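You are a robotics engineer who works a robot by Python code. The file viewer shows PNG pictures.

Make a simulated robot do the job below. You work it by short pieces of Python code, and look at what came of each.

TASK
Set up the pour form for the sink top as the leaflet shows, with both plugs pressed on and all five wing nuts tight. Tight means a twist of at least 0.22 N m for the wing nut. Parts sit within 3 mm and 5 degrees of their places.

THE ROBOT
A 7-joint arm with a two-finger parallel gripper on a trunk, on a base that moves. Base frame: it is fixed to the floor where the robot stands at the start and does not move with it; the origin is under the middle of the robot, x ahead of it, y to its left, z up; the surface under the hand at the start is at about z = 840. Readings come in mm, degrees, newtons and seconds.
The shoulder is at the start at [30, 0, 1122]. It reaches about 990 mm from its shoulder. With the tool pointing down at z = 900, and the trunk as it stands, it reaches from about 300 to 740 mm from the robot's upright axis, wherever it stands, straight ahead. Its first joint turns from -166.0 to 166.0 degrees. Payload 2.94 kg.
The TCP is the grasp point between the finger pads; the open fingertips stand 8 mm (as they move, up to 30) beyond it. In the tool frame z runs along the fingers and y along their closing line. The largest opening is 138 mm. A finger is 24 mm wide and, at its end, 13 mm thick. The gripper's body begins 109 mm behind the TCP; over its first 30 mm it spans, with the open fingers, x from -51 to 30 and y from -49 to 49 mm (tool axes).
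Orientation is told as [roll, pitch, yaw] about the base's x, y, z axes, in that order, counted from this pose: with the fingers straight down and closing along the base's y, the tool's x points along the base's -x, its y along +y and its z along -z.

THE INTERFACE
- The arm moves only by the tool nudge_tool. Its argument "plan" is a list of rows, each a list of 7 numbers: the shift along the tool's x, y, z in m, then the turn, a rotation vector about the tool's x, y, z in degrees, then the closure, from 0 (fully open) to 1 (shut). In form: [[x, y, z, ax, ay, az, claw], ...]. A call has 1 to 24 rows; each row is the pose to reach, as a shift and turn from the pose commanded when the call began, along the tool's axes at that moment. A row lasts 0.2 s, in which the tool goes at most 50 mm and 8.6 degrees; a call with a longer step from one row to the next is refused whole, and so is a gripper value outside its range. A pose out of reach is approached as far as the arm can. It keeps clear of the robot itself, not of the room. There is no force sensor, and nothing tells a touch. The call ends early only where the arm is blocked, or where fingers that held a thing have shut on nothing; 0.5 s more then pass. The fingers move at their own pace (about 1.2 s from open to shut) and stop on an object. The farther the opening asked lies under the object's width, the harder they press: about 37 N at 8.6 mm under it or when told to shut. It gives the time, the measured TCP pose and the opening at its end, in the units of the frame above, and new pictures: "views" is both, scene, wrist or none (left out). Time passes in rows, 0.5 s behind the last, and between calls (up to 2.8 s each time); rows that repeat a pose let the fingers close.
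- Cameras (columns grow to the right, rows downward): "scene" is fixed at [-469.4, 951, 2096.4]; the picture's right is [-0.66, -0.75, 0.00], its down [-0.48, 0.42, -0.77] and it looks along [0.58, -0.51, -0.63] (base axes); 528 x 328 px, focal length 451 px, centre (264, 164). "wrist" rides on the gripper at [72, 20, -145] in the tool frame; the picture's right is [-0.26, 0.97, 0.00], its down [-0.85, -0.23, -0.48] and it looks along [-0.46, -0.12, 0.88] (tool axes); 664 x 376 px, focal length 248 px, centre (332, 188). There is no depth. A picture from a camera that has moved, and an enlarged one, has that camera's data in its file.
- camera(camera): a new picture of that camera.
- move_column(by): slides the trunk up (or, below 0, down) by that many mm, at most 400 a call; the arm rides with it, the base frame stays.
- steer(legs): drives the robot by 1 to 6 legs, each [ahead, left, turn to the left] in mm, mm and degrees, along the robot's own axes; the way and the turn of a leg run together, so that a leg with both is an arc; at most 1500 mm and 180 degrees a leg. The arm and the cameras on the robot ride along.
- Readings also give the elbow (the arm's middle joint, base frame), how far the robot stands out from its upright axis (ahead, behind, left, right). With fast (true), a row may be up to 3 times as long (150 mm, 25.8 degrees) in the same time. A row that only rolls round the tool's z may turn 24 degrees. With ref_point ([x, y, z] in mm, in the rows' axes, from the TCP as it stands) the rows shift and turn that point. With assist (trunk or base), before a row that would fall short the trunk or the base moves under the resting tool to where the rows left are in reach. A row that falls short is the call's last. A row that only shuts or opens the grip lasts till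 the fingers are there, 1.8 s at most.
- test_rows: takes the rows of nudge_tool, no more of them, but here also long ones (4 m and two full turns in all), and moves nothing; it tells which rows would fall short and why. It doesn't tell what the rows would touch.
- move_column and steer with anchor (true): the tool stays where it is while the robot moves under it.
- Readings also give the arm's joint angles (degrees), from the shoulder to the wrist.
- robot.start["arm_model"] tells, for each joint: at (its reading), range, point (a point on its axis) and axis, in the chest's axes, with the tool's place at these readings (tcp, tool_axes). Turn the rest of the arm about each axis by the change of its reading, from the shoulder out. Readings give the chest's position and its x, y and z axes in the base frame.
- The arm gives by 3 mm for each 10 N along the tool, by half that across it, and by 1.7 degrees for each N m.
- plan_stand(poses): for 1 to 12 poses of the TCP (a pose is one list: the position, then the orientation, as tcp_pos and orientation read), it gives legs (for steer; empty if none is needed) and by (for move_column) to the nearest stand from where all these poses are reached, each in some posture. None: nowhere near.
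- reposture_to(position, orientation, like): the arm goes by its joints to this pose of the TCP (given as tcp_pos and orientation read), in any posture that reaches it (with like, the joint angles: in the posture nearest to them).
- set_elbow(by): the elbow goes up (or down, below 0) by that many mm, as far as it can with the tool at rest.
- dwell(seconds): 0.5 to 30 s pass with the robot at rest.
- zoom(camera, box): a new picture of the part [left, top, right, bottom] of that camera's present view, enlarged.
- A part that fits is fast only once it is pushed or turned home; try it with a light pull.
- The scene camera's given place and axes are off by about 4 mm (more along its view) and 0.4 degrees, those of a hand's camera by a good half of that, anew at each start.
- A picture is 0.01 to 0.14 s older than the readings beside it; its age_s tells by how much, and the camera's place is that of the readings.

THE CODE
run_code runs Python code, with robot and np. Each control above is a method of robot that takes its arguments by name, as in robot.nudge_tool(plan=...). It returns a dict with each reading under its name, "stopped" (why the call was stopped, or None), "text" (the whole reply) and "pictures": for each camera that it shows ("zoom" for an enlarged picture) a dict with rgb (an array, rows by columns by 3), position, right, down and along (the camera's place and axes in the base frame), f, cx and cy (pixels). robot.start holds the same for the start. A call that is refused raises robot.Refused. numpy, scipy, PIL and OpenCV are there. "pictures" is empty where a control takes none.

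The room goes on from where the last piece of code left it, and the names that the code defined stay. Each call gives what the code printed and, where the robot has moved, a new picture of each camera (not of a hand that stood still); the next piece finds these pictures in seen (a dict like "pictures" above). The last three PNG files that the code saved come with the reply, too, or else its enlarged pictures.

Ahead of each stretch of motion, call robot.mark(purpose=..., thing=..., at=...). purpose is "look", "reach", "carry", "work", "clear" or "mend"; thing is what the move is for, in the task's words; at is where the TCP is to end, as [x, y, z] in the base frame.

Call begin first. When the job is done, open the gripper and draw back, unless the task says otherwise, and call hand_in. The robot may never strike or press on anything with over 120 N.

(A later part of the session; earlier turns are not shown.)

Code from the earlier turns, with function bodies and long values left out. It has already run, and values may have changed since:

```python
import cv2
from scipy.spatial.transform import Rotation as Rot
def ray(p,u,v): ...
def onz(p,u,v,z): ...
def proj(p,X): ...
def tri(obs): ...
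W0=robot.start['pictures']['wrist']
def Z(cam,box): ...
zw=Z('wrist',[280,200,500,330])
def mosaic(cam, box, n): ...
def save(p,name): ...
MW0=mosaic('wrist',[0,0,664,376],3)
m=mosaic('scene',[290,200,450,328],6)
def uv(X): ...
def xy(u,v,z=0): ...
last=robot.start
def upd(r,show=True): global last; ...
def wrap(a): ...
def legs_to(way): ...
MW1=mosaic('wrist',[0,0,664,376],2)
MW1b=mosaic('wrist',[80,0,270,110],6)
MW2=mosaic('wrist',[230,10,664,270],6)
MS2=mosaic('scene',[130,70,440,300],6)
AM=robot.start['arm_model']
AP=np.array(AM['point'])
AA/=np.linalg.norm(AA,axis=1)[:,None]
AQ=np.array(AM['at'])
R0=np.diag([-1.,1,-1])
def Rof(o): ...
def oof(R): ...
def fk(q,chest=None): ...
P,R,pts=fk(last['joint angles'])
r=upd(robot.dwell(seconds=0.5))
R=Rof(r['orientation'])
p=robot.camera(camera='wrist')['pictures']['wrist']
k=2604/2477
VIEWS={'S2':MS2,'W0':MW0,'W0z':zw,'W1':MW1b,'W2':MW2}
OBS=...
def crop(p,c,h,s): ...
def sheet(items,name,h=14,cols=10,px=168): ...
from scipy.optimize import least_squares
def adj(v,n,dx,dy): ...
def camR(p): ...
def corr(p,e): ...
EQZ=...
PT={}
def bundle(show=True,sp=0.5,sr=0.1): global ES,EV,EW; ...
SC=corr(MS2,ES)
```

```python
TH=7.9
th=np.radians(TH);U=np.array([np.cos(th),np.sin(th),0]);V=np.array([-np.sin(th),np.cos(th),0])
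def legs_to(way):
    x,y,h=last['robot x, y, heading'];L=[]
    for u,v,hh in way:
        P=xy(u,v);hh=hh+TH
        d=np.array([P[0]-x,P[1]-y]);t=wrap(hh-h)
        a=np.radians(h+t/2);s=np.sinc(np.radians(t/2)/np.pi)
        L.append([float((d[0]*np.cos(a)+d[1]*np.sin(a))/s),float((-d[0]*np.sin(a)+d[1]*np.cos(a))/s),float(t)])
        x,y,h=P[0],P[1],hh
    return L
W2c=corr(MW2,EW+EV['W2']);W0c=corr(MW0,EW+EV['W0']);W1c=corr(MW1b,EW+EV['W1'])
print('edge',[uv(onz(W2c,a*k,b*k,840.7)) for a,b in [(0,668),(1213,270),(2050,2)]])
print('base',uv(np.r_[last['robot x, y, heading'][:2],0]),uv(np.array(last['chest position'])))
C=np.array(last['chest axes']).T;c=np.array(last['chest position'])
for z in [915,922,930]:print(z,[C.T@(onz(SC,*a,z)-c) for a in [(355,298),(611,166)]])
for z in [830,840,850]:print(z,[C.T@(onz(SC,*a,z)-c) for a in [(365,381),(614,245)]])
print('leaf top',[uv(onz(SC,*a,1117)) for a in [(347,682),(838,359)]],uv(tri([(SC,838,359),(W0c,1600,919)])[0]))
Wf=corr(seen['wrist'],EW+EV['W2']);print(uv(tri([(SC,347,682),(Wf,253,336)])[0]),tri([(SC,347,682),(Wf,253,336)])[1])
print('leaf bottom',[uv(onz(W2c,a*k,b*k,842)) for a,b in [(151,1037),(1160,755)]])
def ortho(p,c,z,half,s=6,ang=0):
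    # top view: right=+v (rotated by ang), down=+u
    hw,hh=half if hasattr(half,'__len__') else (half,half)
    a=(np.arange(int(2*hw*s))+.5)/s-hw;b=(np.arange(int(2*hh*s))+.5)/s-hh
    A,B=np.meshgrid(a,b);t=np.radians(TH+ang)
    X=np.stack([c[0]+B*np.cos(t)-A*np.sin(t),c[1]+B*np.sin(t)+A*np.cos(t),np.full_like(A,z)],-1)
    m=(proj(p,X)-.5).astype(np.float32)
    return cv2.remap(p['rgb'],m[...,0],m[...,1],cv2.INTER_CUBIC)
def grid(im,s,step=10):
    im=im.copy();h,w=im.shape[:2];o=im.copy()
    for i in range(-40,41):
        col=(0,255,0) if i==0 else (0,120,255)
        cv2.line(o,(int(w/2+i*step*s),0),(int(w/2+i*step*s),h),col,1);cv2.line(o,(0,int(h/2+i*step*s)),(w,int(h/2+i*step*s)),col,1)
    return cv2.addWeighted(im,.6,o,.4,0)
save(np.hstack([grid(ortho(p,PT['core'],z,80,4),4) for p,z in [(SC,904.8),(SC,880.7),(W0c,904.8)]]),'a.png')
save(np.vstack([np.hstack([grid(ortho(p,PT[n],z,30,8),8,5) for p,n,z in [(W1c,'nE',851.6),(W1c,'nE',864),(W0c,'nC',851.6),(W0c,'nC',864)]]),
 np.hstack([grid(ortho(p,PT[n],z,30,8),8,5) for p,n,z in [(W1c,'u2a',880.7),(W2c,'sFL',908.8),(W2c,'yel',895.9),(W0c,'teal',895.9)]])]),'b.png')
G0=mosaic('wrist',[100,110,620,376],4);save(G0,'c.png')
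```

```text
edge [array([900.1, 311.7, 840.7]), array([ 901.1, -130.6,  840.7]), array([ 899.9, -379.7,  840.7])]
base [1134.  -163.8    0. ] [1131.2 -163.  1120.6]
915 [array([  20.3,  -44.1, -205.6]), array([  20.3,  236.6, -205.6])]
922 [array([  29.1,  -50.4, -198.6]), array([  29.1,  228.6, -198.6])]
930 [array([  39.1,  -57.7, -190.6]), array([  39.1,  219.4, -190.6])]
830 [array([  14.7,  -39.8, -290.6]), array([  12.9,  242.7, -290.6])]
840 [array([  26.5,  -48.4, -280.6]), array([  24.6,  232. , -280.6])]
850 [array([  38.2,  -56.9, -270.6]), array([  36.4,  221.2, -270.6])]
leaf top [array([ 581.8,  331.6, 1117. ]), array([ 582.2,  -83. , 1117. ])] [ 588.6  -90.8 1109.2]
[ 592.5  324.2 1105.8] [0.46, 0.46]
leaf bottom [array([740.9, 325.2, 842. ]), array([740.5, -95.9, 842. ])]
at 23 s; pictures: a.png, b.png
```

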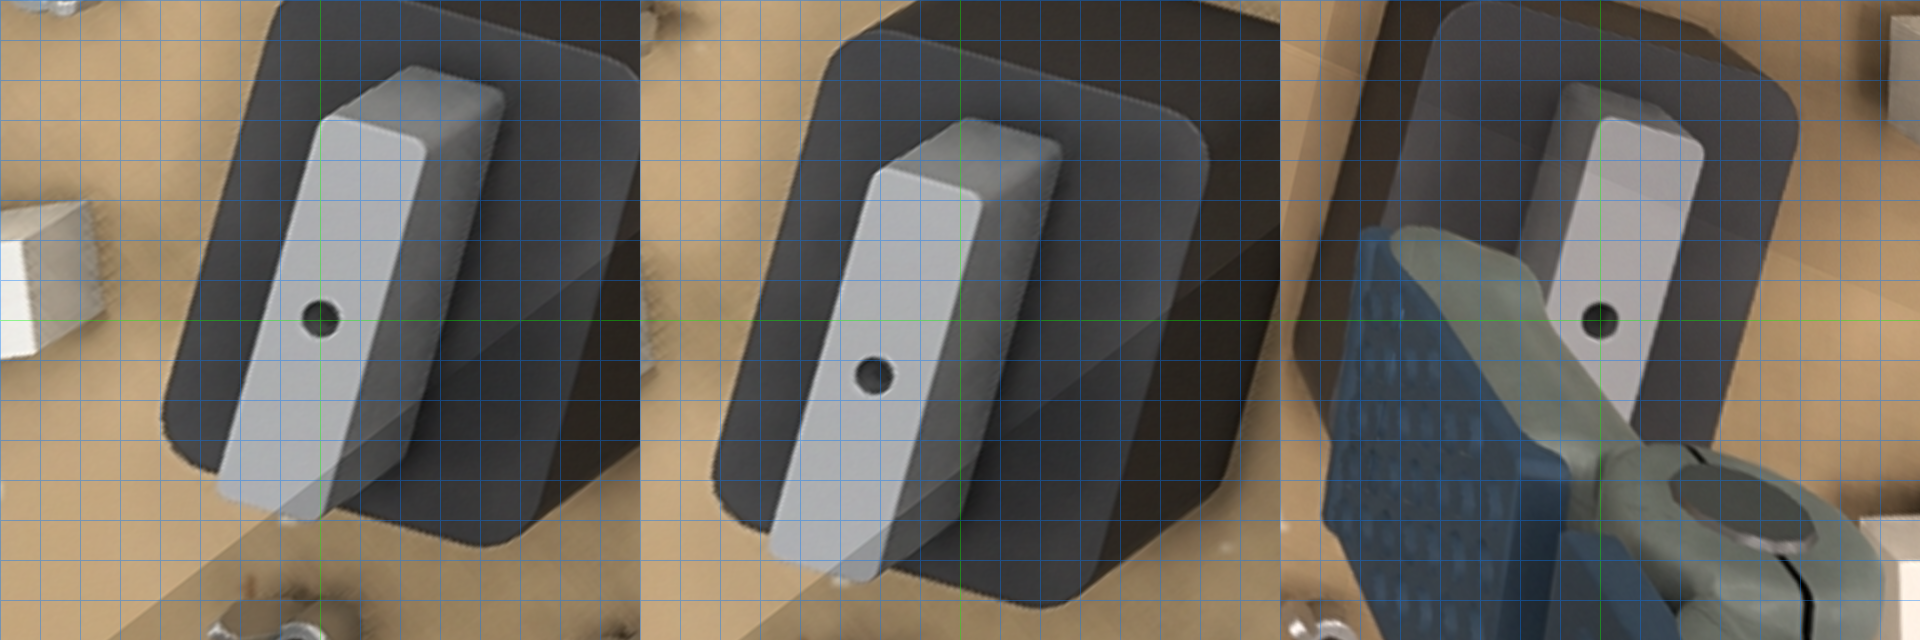

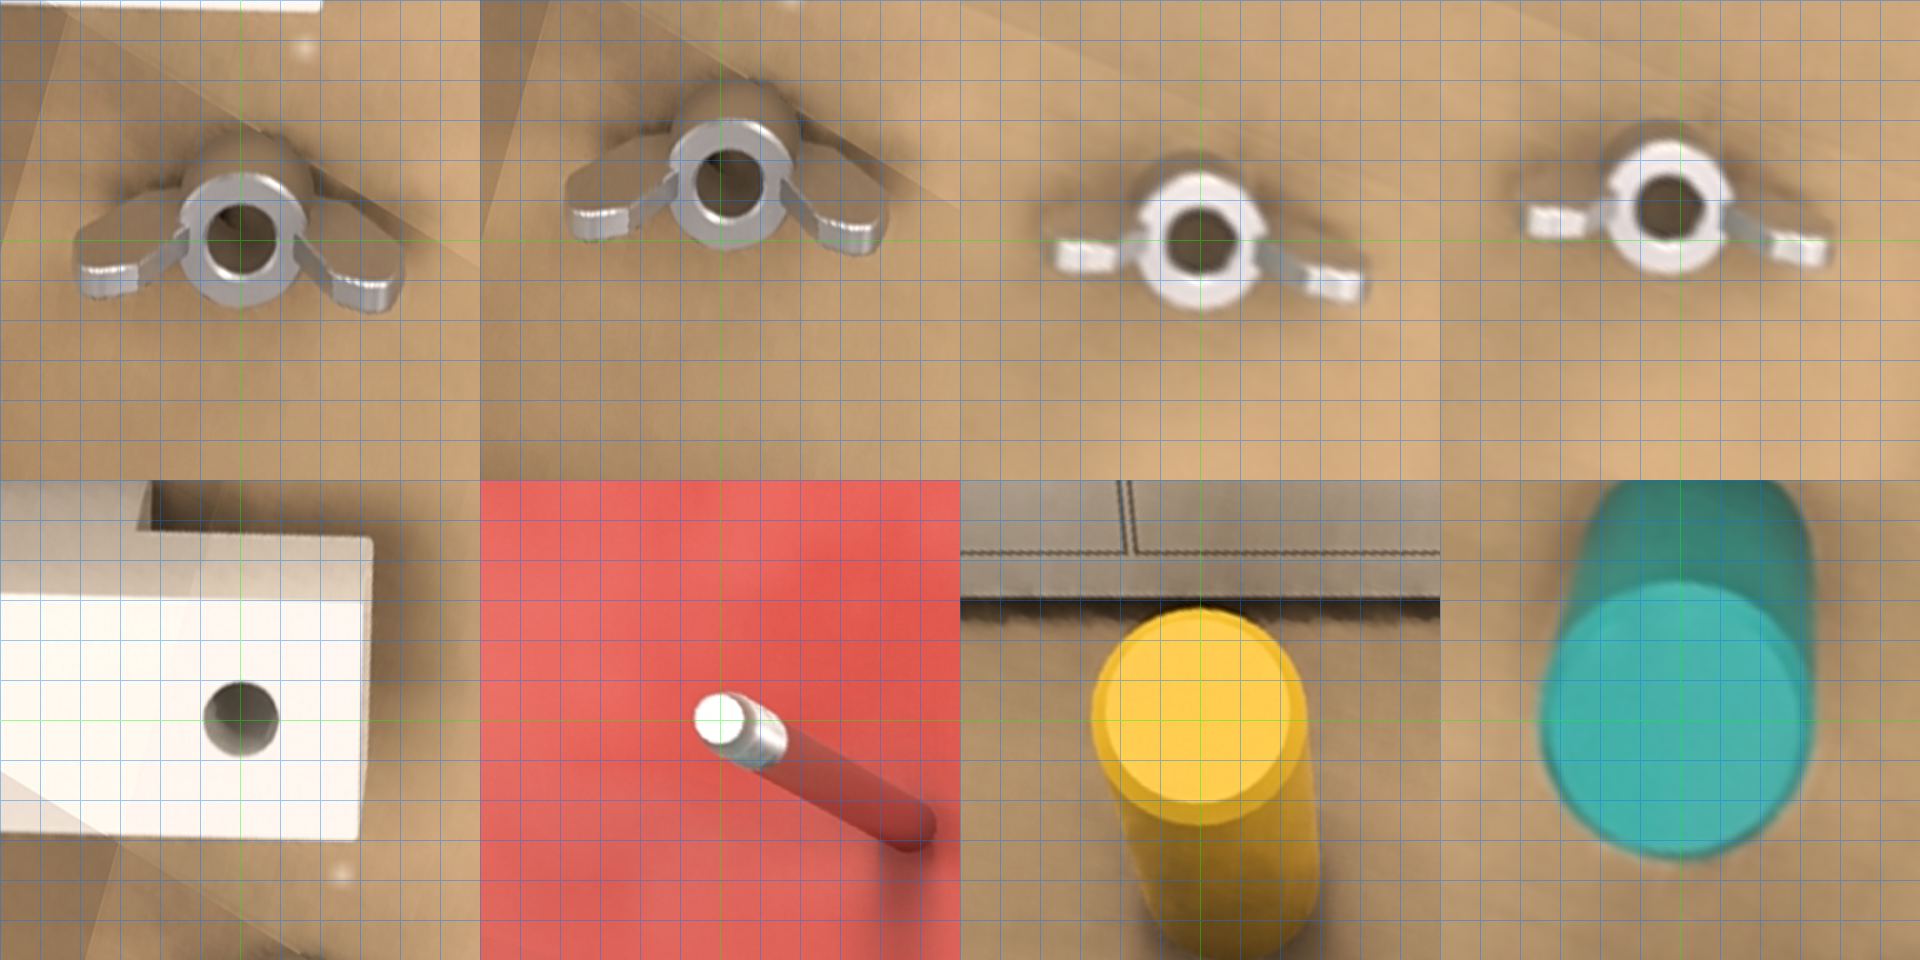

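View /workdir/runs/start0/c.png

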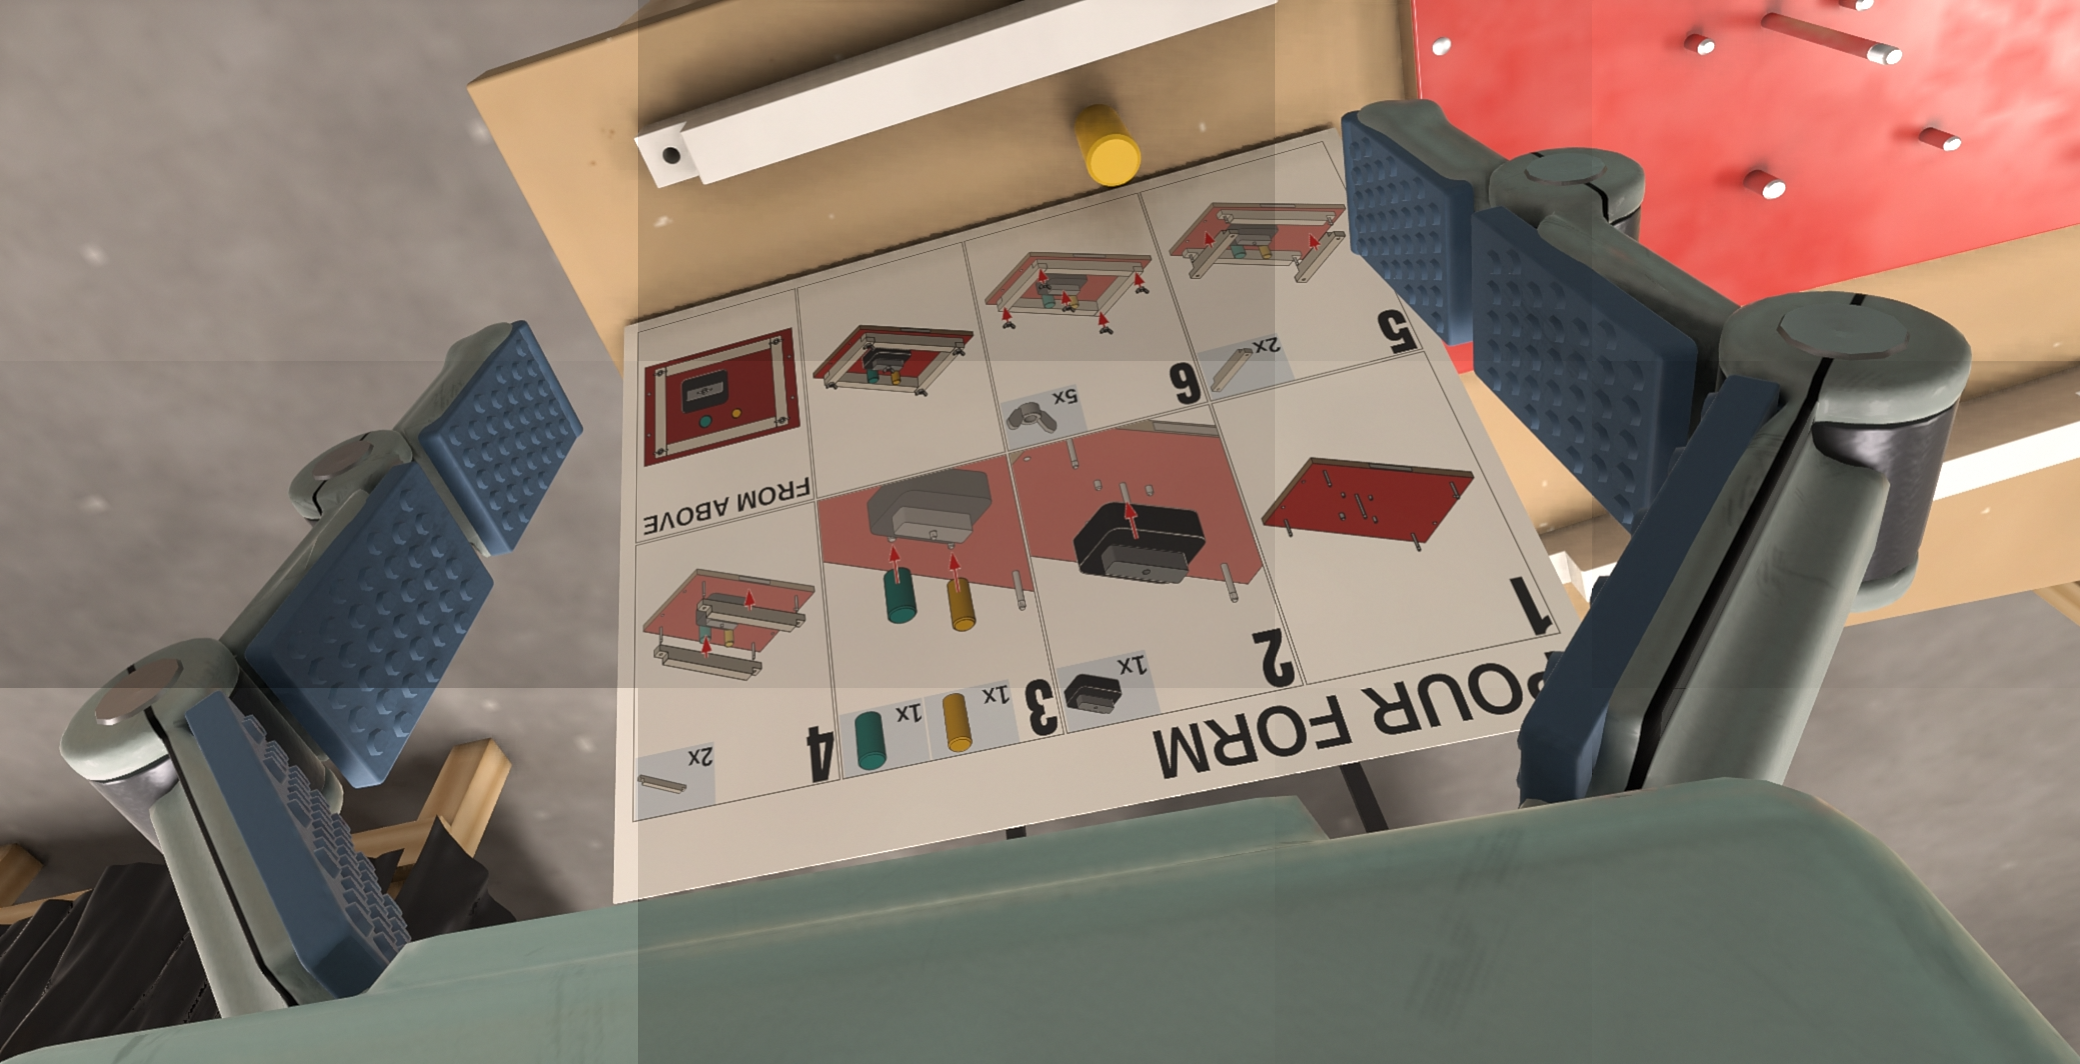

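```python
def inframe(p,c,C,mirror=False):
    q=dict(p);M=np.diag([1,-1 if mirror else 1,1])@C.T
    q.update(position=M@(p['position']-c),right=M@p['right'],down=M@p['down'],along=M@p['along']);return q
a=inframe(SC,np.r_[c[:2],0],C);b=inframe(corr(m,ES),np.zeros(3),np.eye(3),True)
print('plat',tri([(a,355,298),(b,253,305)]),tri([(a,365,381),(b,240,397)]))
print('hip ring',tri([(a,180,470),(b,440,750)]))
print('knee cap',tri([(a,300,620),(b,300,640)]))
im=SC['rgb'][0:760,0:800].copy()
for x,col in [(90,(0,255,0)),(130,(255,0,0))]:
    for z in [840,800,740]:
        q=proj(a,[[x,-200,z],[x,0,z],[x,200,z]]).astype(int);cv2.polylines(im,[q],False,col,1);cv2.circle(im,tuple(int(t) for t in q[1]),3,col,-1)
save(cv2.resize(im,None,fx=1.6,fy=1.6),'a.png')
```

```text
plat (array([ 110.3, -130.2,  974.1]), [24.12, 24.12]) (array([ 108.9, -130.2,  897.9]), [24.95, 24.95])
hip ring (array([ -72.1, -169.8,  766.8]), [1.29, 1.29])
knee cap (array([  52. , -143.6,  678.8]), [17.93, 17.93])
at 23 s; pictures: a.png
```

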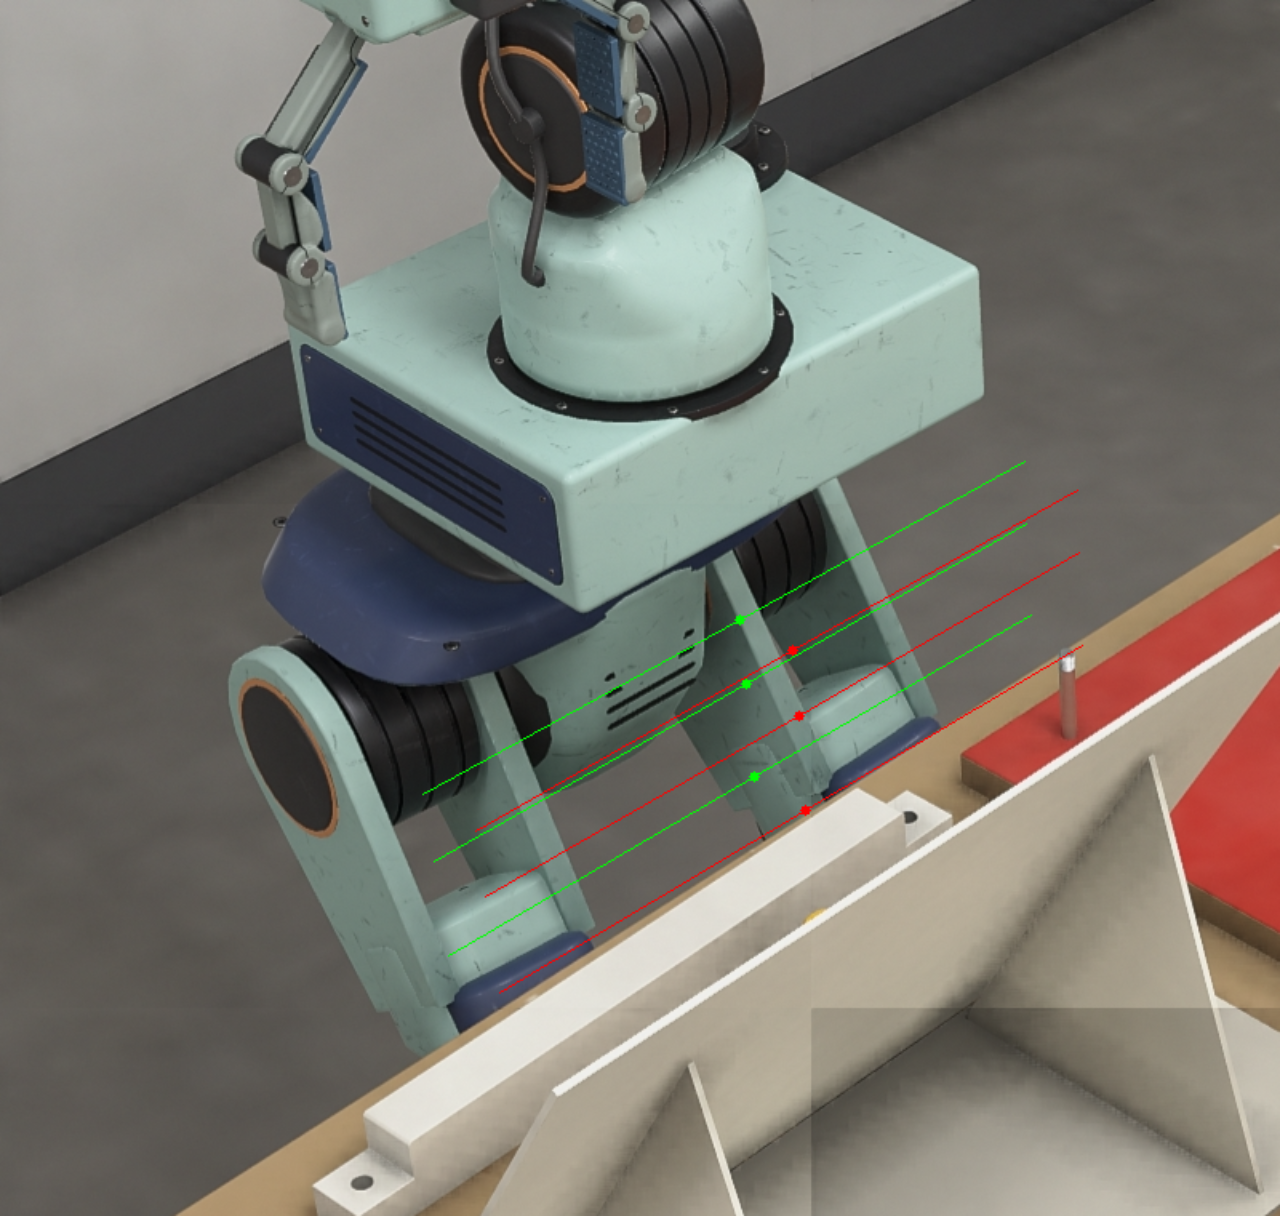

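```python
MR=Rot.from_matrix([Rof(robot.start['orientation']).T@camR(W0),Rof([-0.1,-0.1,97.1]).T@camR(MW1),Rof(last['orientation']).T@camR(MW2)]).mean().as_matrix()
MP=np.array([72,20,-145.])
print(Rof([-0.1,-0.1,97.1]).T@(MW1['position']-[63.0,410.4,1220.8]))
def toolcam(p):
    q=dict(p);q.update(position=MP,right=MR[:,0],down=MR[:,1],along=MR[:,2]);return corr(q,EW)
def onax(p,u,v,ax,val):
    o,d=ray(p,u,v); return o+d*(val-o[ax])/d[ax]
g=toolcam(G0)
for a in [(527,321),(584,431),(511,553),(437,437)]: print(onax(g,*a,1,-69))
for a in [(1341,117),(1352,248),(1450,344),(1446,186)]: print(onax(g,*a,1,69))
for a in [(343,457),(138,690),(1564,167),(1844,325)]: print('joint',onax(g,*a,0,14))
```

```text
[  72.3   18.2 -145.1]
[ 12.  -69.    5.4]
[-11.6 -69.    5. ]
[-10.  -69.  -29.2]
[ 12.7 -69.  -29.6]
[12.2 69.   5. ]
[-10.6  69.    4.5]
[ -8.5  69.  -30.5]
[ 14.7  69.  -30.5]
joint [ 14.  -82.  -31.4]
joint [ 14.  -82.8 -71.7]
joint [ 14.   82.3 -31.5]
joint [ 14.   83.6 -71.1]
at 23 s; pictures: none, as the robot has not moved
```

```python
from scipy.ndimage import gaussian_filter1d
def Ry(psi): return Rof([0,0,psi+TH])
CMD={'p':np.array(last['tcp_pos']),'R':Rof(last['orientation']),'w':138.,'psi':186-TH}
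def tool_from_cam(p):
    R=camR(p)@MR.T; return p['position']-R@MP,R
def meas():
    p=robot.camera(camera='wrist')['pictures']['wrist'];P,R=tool_from_cam(p)
    return (P+np.array(last['tcp_pos']))/2,Rot.from_matrix([R,Rof(last['orientation'])]).mean().as_matrix()
def resync():
    P,R=meas();CMD['p']=P;CMD['R']=R;CMD['psi']+=wrap(oof(R)[2]-TH-CMD['psi'])
def here(): return np.r_[uv(CMD['p']),CMD['psi'],CMD['w']]
TILT=np.zeros(3)
def rows_of(S):
    out=[]
    for s in S:
        R=Rot.from_rotvec(TILT,degrees=True).as_matrix()@Ry(s[3])
        out.append([float(a) for a in np.r_[CMD['R'].T@(xy(*s[:3])-CMD['p'])/1000,Rot.from_matrix(CMD['R'].T@R).as_rotvec(degrees=True),np.clip(1-s[4]/138,0,1)]])
    return out
def path(wps,v=42,w=8,sm=1.0,start=None):
    # waypoints (u,v,z,psi,width[,speed]) -> smooth rows
    s0=here() if start is None else np.array(start,float);Pn=[s0];T=[0.]
    for q in wps:
        sp=q[5] if len(q)>5 else v
        q=np.array([Pn[-1][i] if q[i] is None else q[i] for i in range(5)],float)
        T.append(T[-1]+max(np.linalg.norm((q-Pn[-1])[:3])/sp,abs(q[3]-Pn[-1][3])/w,0.05));Pn.append(q)
    Pn=np.array(Pn);pad=1.6*sm;t=np.arange(-pad-4*sm,T[-1]+pad+4*sm,0.02)
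    D=np.stack([np.interp(t,T,Pn[:,i]) for i in range(5)],1);D=gaussian_filter1d(D,sm/0.02,axis=0,mode='nearest',truncate=1.6)
    n=int(np.ceil(T[-1]+2*pad-0.8*sm));ts=np.linspace(-pad+.4*sm,T[-1]+pad-.4*sm,n+1)[1:]
    S=np.stack([np.interp(ts,t,D[:,i]) for i in range(5)],1);S[-1]=Pn[-1];return S
def test(S):
    S=np.array(S,float)
    if len(S)>24:S=S[np.linspace(0,len(S)-1,24).round().astype(int)]
    r=robot.test_rows(plan=rows_of(S));print('test:',r['text'].replace('\n',' | '));return r
def status():
    p=robot.camera(camera='wrist')['pictures']['wrist'];P,R=tool_from_cam(p);o=oof(R)
    with np.printoptions(precision=2):
        print('t',last['t'],'cmd',here(),'| read-cmd',uv(np.array(last['tcp_pos'])-CMD['p']),'cam-cmd',uv(P-CMD['p']),'rot',Rot.from_matrix(R@CMD['R'].T).as_rotvec(degrees=True),Rot.from_matrix(Rof(last['orientation'])@CMD['R'].T).as_rotvec(degrees=True),'w',last['grip_width'],'q',last['joint angles'],'trunk',last['trunk travel left (down, up)'][1],'STOP' if last['stopped'] else '',last['stopped'] or '')
def run(S,show=True):
    S=np.array(S,float);n=int(np.ceil(len(S)/24))
    for part in np.array_split(S,n):
        r=upd(robot.nudge_tool(plan=rows_of(part)),False);s=part[-1]
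        CMD.update(p=xy(*s[:3]),R=Rot.from_rotvec(TILT,degrees=True).as_matrix()@Ry(s[3]),psi=s[3],w=s[4])
        extra=[l for l in r['text'].split('\n') if l.split(':')[0] not in robot.start]
        if r['stopped'] or extra:
            print('!!',r['stopped'],extra);status()
            if r['stopped'] or np.linalg.norm(np.array(r['tcp_pos'])-CMD['p'])>15: resync();raise RuntimeError('stopped')
    if show: status()
def mark(purpose,thing,s): robot.mark(purpose=purpose,thing=thing,at=[round(float(a),1) for a in xy(*s[:3])])
def go(purpose,thing,wps,**kw):
    S=path(wps,**kw);mark(purpose,thing,S[-1]);run(S)
def base(): return np.r_[uv(np.r_[last['robot x, y, heading'][:2],0])[:2],(last['robot x, y, heading'][2]-TH)%360]
def walk(way,anchor=False):
    L=legs_to(way);r=upd(robot.steer(legs=L,anchor=True) if anchor else robot.steer(legs=L),False);resync();print('base',base(),r['stopped'],[l for l in r['text'].split('\n') if l.split(':')[0] not in robot.start]);status()
cu=uv(PT['core']);print(cu)
mark('reach','basin block',[cu[0],cu[1],915])
walk([(1022,-250,180)])
S=path([(470,-58,1150,167,90),(cu[0],cu[1],1040,164.4,64),(cu[0],cu[1],975,164.4,64,25)]);print(S);test(S)
```

```text
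[370.8 -61.8 904.8]
base [1020.3 -252.4  180.1] None []
t 24.2 cmd [ 774.87   -5.68 1219.93  179.9   138.  ] | read-cmd [0.74 0.22 0.17] cam-cmd [-0.74 -0.22 -0.17] rot [0.07 0.   0.  ] [-0.07 -0.   -0.  ] w 138.0 q [-8.2, -15.4, -45.2, 103.7, -10.9, 87.3, -35.5] trunk 112.0  
[[ 766.3   -7.1 1218.   179.5  136.7]
 [ 743.6  -11.  1212.8  178.6  133.1]
 [ 708.8  -17.  1204.8  177.1  127.6]
 [ 670.6  -23.6 1196.   175.5  121.6]
 [ 632.4  -30.1 1187.2  173.9  115.6]
 [ 594.2  -36.7 1178.5  172.3  109.6]
 [ 556.   -43.2 1169.7  170.6  103.5]
 [ 518.   -49.7 1160.7  169.    97.5]
 [ 482.3  -55.1 1147.4  167.6   91.3]
 [ 451.1  -58.3 1126.2  166.6   84.7]
 [ 423.5  -59.8 1098.5  165.8   77.8]
 [ 398.1  -60.7 1069.2  165.1   71.1]
 [ 379.7  -61.4 1041.5  164.6   66.3]
 [ 371.8  -61.7 1016.2  164.4   64.3]
 [ 370.8  -61.8  994.3  164.4   64. ]
 [ 370.8  -61.8  980.3  164.4   64. ]
 [ 370.8  -61.8  975.   164.4   64. ]]
test: every row is in reach
at 24 s; pictures: scene, wrist
```

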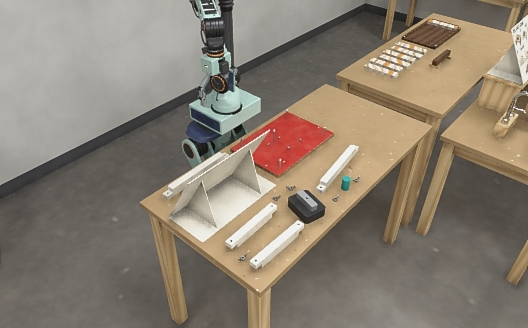

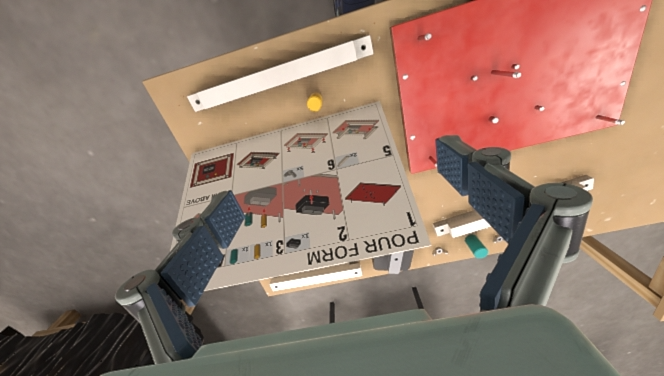

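```python
VIEWS['W3']=mosaic('wrist',[180,0,664,275],6)
run(S)
VIEWS['W4']=mosaic('wrist',[0,0,664,376],3);save(VIEWS['W4'],'a.png')
print(uv(np.array(last['elbow'])))
```

```text
!! None ["joints allow a turn about the tool's z of: [200.0, -170.0]"]
t 28.2 cmd [370.8  -61.78 975.   164.4   64.  ] | read-cmd [ 0.01 -1.59 -0.1 ] cam-cmd [-1.46 -0.39  1.37] rot [-0.01  0.06 -0.02] [0. 0. 0.] w 63.5 q [1.1, 55.0, -34.5, 56.6, 28.6, 75.7, -14.8] trunk 112.0  
t 28.2 cmd [370.8  -61.78 975.   164.4   64.  ] | read-cmd [ 0.01 -1.59 -0.1 ] cam-cmd [-1.46 -0.39  1.37] rot [-0.01  0.06 -0.02] [0. 0. 0.] w 63.5 q [1.1, 55.0, -34.5, 56.6, 28.6, 75.7, -14.8] trunk 112.0  
[ 678.8 -223.1 1306.4]
at 28 s; pictures: scene, wrist, a.png
```

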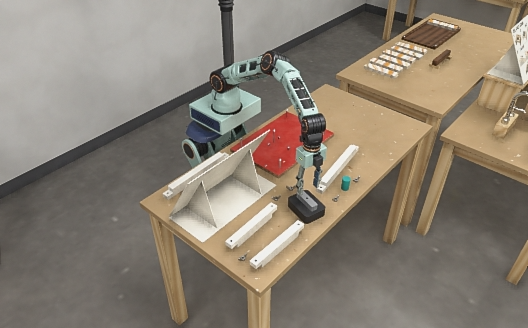

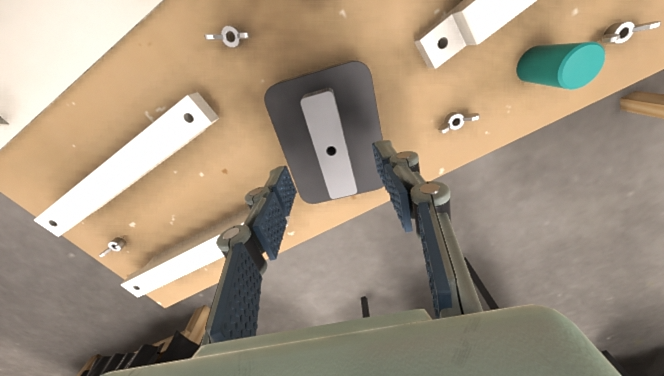

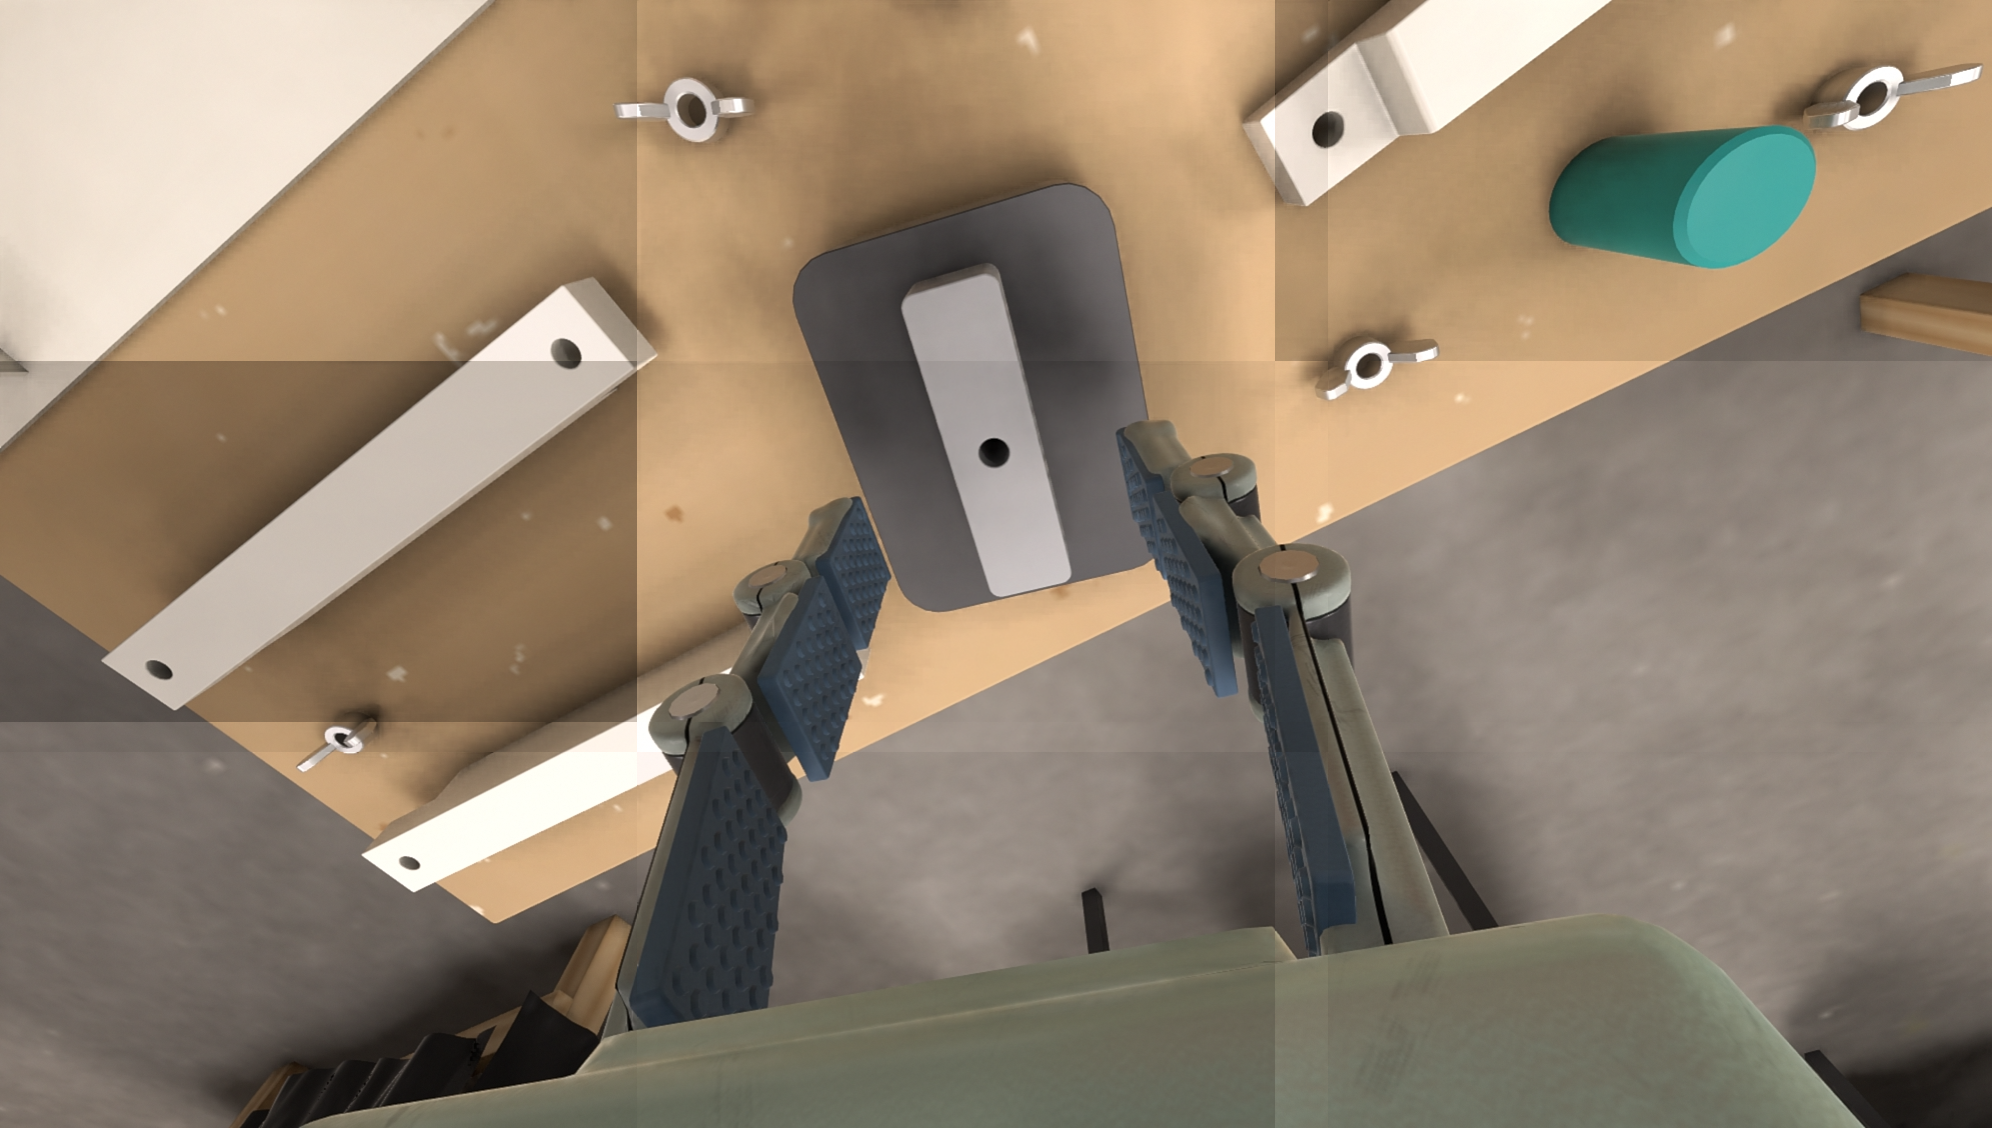

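```python
from scipy.ndimage import map_coordinates
def circfit(p,X,rads,search=3.,s=12,sign=0):
    rads=np.atleast_1d(rads);half=float(np.ceil(rads.max()+search+1.5))
    im=ortho(p,X,X[2],half,s).astype(np.float32);im=cv2.GaussianBlur(im,(0,0),s*0.12)
    gx=cv2.Sobel(im,cv2.CV_32F,1,0);gy=cv2.Sobel(im,cv2.CV_32F,0,1)
    n=int(search*s);sc=np.zeros((2*n+1,2*n+1));c0=half*s-.5
    for r in rads:
        for t in np.linspace(0,2*np.pi,72,endpoint=False):
            cc=(c0+r*s*np.cos(t),c0+r*s*np.sin(t))
            g=np.stack([cv2.getRectSubPix(gx[...,i]*np.float32(np.cos(t))+gy[...,i]*np.float32(np.sin(t)),sc.shape,cc) for i in range(3)],-1)
            g=np.linalg.norm(g,axis=-1) if sign==0 else np.clip(sign*g.sum(-1),0,None)
            sc+=np.sqrt(g)
    sc=cv2.GaussianBlur(sc,(0,0),1.0);j,i=np.unravel_index(sc.argmax(),sc.shape);dj=di=0
    if 0<i<2*n and 0<j<2*n:
        di=.5*(sc[j,i-1]-sc[j,i+1])/(sc[j,i-1]-2*sc[j,i]+sc[j,i+1]);dj=.5*(sc[j-1,i]-sc[j+1,i])/(sc[j-1,i]-2*sc[j,i]+sc[j+1,i])
    return X+U*(j+dj-n)/s+V*(i+di-n)/s
RAD={**{n:4.7 for n in ['rF1','rF2','rN1','rN2','u1a','u1b','u2a','u2b','core']},**{n:[4.3,8] for n in ['nA','nB','nC','nD','nE']},**{n:3.1 for n in ['sFL','sFR','sNL','sNR','sC']},'pA':3.0,'pB':3.0,'pY':3.1,'pT':4.8,'teal':15.5,'yel':11.7}
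def inview(p,X,m=12):
    c=proj(p,X);h,w=p['rgb'].shape[:2];return m<c[0]<w-m and m<c[1]<h-m and (X-p['position'])@p['along']>0
def autoobs(v,names,search=3):
    q=corr(VIEWS[v],EW+EV.get(v,0));OBS.setdefault(v,{});it=[]
    for n in names:
        if not inview(q,PT[n]):continue
        X=circfit(q,PT[n],RAD[n],search);OBS[v][n]=tuple(proj(q,X))
        it.append((v+' '+n,q,OBS[v][n],(np.max(RAD[n])*1.4+2)*q['f']/((X-q['position'])@q['along'])))
    return it
it=autoobs('W3',['sFL','sFR','sNR','sC','pA','pB','pY','pT','rF1','rF2','yel','teal','nD'],4)+autoobs('W4',['u1a','u1b','u2a','core','rN1','teal','nB','nC','nD'])
sheet(it,'a.png',cols=11,px=140)
bundle(False,sp=0.7,sr=0.06)
g=toolcam(VIEWS['W4'])
for a in [(860,497),(891,577)]: print(onax(g,*a,1,-31.75),onax(g,*a,0,12))
for a in [(768,577),(695,701),(1213,465),(1289,565)]: print('joint',onax(g,*a,0,14))
```

```text
S2 rms 0.82 {'rF2': array([-1.5, -0.1])}
W0 rms 0.81 {'teal': array([-0.6,  1.3])}
W0z rms 0.7 {}
W1 rms 0.3 {}
W2 rms 0.78 {}
W3 rms 0.7 {}
W4 rms 0.32 {}
ES [-0.63 -2.77 -2.49  0.29  0.11 -0.25] [1.98 2.6  2.52 0.05 0.06 0.05] 
EW [-0.73 -2.39 -0.28 -0.07 -0.08 -0.05] [0.51 1.54 2.7  0.05 0.05 0.06]
W0 [-0.01 -0.22  0.08  0.03 -0.01 -0.11]
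W1 [ 0.02  0.06  0.12 -0.01  0.    0.01]
W2 [ 0.13  0.63 -0.24 -0.1   0.03  0.05]
W3 [ 0.01  0.41 -0.36  0.04  0.03  0.02]
W4 [-0.21 -1.38  0.4   0.02 -0.07  0.01]
[ 12.6 -31.7  25.7] [ 12.  -32.2  27.3]
[-10.9 -31.7  25.6] [ 12.  -17.9 -20. ]
joint [ 14.  -45.1 -10.8]
joint [ 14.  -46.1 -50.4]
joint [14.  46.6 -9.7]
joint [ 14.   47.2 -50.1]
at 28 s; pictures: a.png
```

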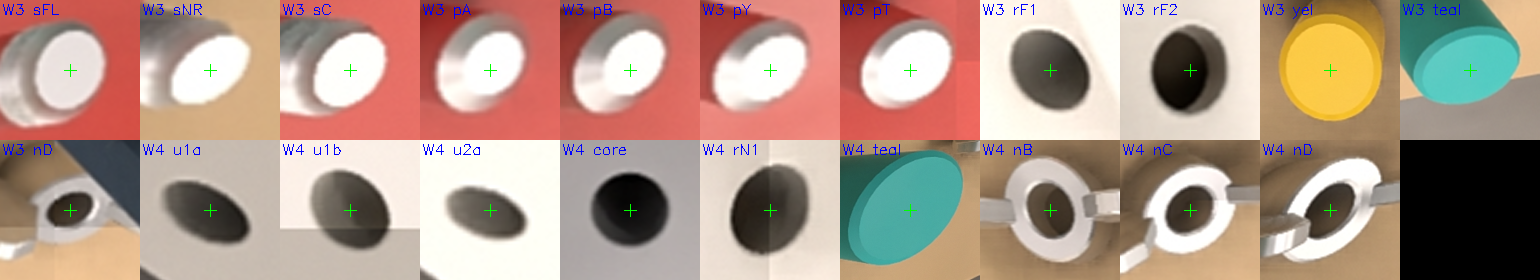

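```python
def mount():
    g=toolcam({});return g['position'],camR(g)
def tool_of(q):
    mp,mr=mount();R=camR(q)@mr.T;return q['position']-R@mp,R
def cam_at(p,P=None,R=None):
    P=CMD['p'] if P is None else P;R=CMD['R'] if R is None else R
    mp,mr=mount();M=R@mr;q=dict(p);q.update(position=P+R@mp,right=M[:,0],down=M[:,1],along=M[:,2]);return q
def adopt(q,rot=True):
    P,R=tool_of(q)
    with np.printoptions(precision=2): print('true-cmd',uv(P-CMD['p']),Rot.from_matrix(R@CMD['R'].T).as_rotvec(degrees=True))
    CMD['p']=P
    if rot: CMD['R']=R;CMD['psi']+=wrap(oof(R)[2]-TH-CMD['psi'])
def edgefit(p,c,ang,z,off,a0,a1,search=2.,s=10):
    # edge parallel to direction ang (table frame) at lateral offset off; returns offset at c and angle
    hh=float(np.ceil(max(abs(a0),abs(a1))+1));hw=float(np.ceil(abs(off)+search+2))
    im=ortho(p,c,z,(hw,hh),s,ang).astype(np.float32);im=cv2.GaussianBlur(im,(0,0),sigmaX=1.0,sigmaY=4)
    g=np.linalg.norm(cv2.Sobel(im,cv2.CV_32F,1,0),axis=-1);A=[];B=[]
    for a in np.arange(a0,a1,1.):
        j=int((a+hh)*s);i0=int((off-search+hw)*s);i1=int((off+search+hw)*s);row=g[j,i0:i1];i=row.argmax()
        if 0<i<len(row)-1 and row[i]>4:
            d=.5*(row[i-1]-row[i+1])/(row[i-1]-2*row[i]+row[i+1]);A.append(a);B.append((i0+i+d+.5)/s-hw)
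    A=np.array(A);B=np.array(B)
    f=least_squares(lambda x:x[0]+x[1]*A-B,[np.median(B),0],loss='cauchy',f_scale=.08)
    return round(f.x[0],2),round(ang+np.degrees(np.arctan(f.x[1])),2),round(float((np.abs(f.fun)<.15).sum()/(a1-a0)),2)
q=corr(VIEWS['W4'],EW+EV['W4']);adopt(q)
print(uv(PT['core']),[edgefit(q,PT['core'],-15.6,PT['core'][2],o,-42,42) for o in (-14,14)],[edgefit(q,PT['core'],-15.6,PT['core'][2]-24,o,-5,42,4) for o in (-48,48)])
print({n:PT[n][2].round(1) for n in ['core','cFL','nA','u1a','sFL','sC','teal','pT','pA']})
```

```text
true-cmd [-0.33 -0.61  0.34] [ 0.03  0.02 -0.07]
[370.2 -61.2 905.4] [(np.float64(-13.87), np.float64(-15.87), 0.7), (np.float64(13.91), np.float64(-15.79), 1.0)] [(np.float64(-49.91), np.float64(-15.74), 1.0), (np.float64(49.86), np.float64(-15.88), 1.0)]
{'core': np.float64(905.4), 'cFL': np.float64(859.9), 'nA': np.float64(852.2), 'u1a': np.float64(881.2), 'sFL': np.float64(909.3), 'sC': np.float64(933.2), 'teal': np.float64(896.9), 'pT': np.float64(876.3), 'pA': np.float64(872.3)}
at 28 s; pictures: none, as the robot has not moved
```

```python
robot.start["joints allow a turn about the tool's z of"]=None
def grip(w,n=1,show=True):
    s=here();s[4]=w;run([s]*n,show)
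cu=uv(PT['core'])
go('reach','basin block',[(cu[0],cu[1],914.5,164.2,42)],v=22)
grip(16)
VIEWS['W5']=mosaic('wrist',[0,0,664,330],3);save(VIEWS['W5']['rgb'][::2,::2],'a.png')
it=autoobs('W5',['u1a','u1b','u2a','u2b','core','rN1','nC']);sheet(it,'b.png',cols=8,px=140)
```

```text
t 29.9 cmd [370.24 -61.23 914.5  164.2   42.  ] | read-cmd [-2.02 -8.45 13.7 ] cam-cmd [-1.97 -8.61 13.79] rot [-1.8   0.45  0.49] [-2.05  0.48  0.5 ] w 44.3 q [1.4, 58.3, -33.6, 58.7, 32.0, 71.2, -16.9] trunk 112.0  
t 30.6 cmd [370.24 -61.23 914.5  164.2   16.  ] | read-cmd [0.62 3.3  6.5 ] cam-cmd [1.1  4.62 6.27] rot [ 0.32 -0.   -0.3 ] [ 0.1  -0.01 -0.4 ] w 19.2 q [0.9, 58.9, -34.5, 59.1, 30.9, 70.1, -16.1] trunk 112.0
at 31 s; pictures: scene, wrist, a.png, b.png
```

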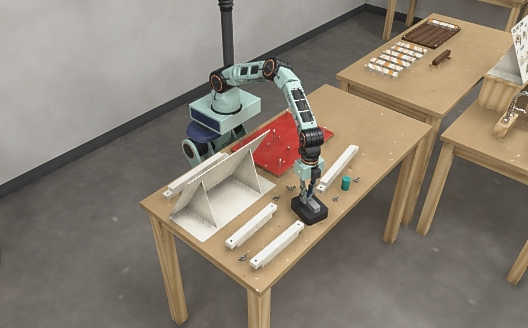

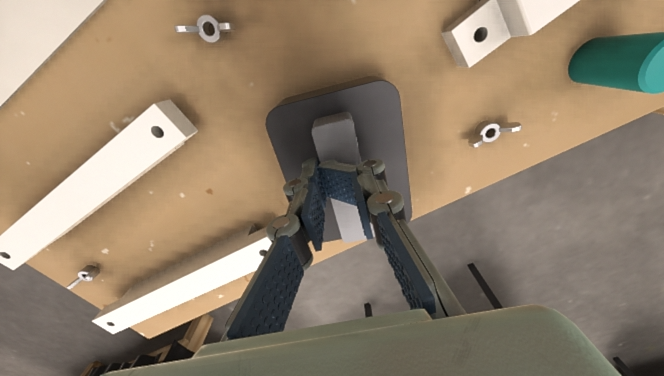

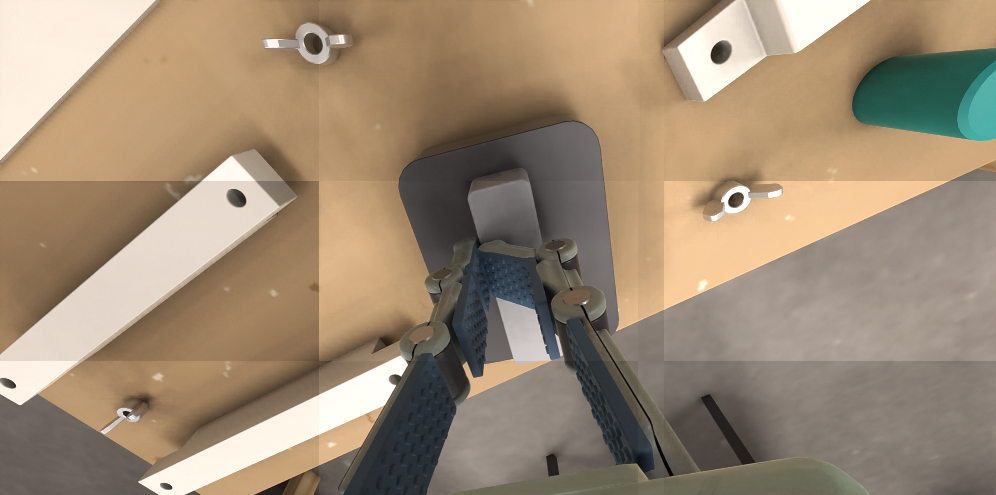

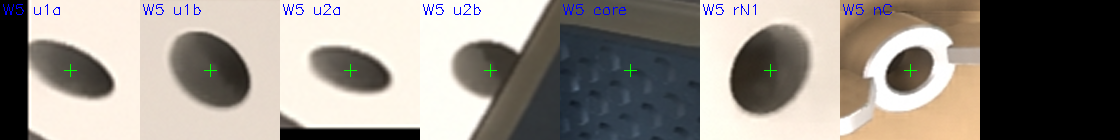

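```python
for n in ['core','u2b']: OBS['W5'].pop(n)
bundle(False,sp=0.7,sr=0.06)
q=corr(VIEWS['W5'],EW+EV['W5'])
P,R=tool_of(q);print(uv(P),oof(R))
z=Z('scene',[265,170,353,225]);zw_=Z('wrist',[250,130,430,260])
save(np.hstack([grid(ortho(q,PT['core'],905.4,80,4,-15.8),4),grid(ortho(corr(z,ES),PT['core'],905.4,80,4,-15.8),4)]),'a.png')
save(cv2.resize(z['rgb'],None,fx=1.5,fy=1.5),'b.png');save(zw_,'c.png')
print(path([(cu[0],cu[1],914.5,164.2,42)],v=22,start=[370.5,-62.4,975.3,164.3,64]))
```

```text
S2 rms 0.82 {'rF2': array([-1.5, -0.1])}
W0 rms 0.79 {'teal': array([-0.6,  1.3])}
W0z rms 0.69 {}
W1 rms 0.33 {}
W2 rms 0.78 {}
W3 rms 0.7 {}
W4 rms 0.37 {}
W5 rms 0.26 {}
ES [-1.17 -2.67 -2.11  0.29  0.12 -0.26] [1.94 2.56 2.44 0.05 0.06 0.05] 
EW [-0.74 -2.1  -0.18 -0.04 -0.05 -0.05] [0.47 1.5  2.66 0.05 0.05 0.06]
W0 [ 0.04 -0.27  0.07  0.01 -0.02 -0.11]
W1 [-0.15  0.1   0.08 -0.01 -0.01  0.01]
W2 [-0.    0.61 -0.2  -0.11  0.02  0.04]
W3 [-0.12  0.34 -0.35  0.04  0.02  0.01]
W4 [-0.27 -1.68  0.24  0.   -0.1   0.  ]
W5 [0.47 0.19 0.15 0.04 0.08 0.02]
[370.9 -57.1 920.7] [ -0.2  -0.  171.8]
[[370.5 -62.3 971.3 164.3  62.6]
 [370.4 -62.1 961.1 164.3  58.9]
 [370.4 -61.8 944.9 164.3  53. ]
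 [370.3 -61.5 928.7 164.2  47.1]
 [370.3 -61.3 918.5 164.2  43.4]
 [370.2 -61.2 914.5 164.2  42. ]]
at 31 s; pictures: a.png, b.png, c.png
```

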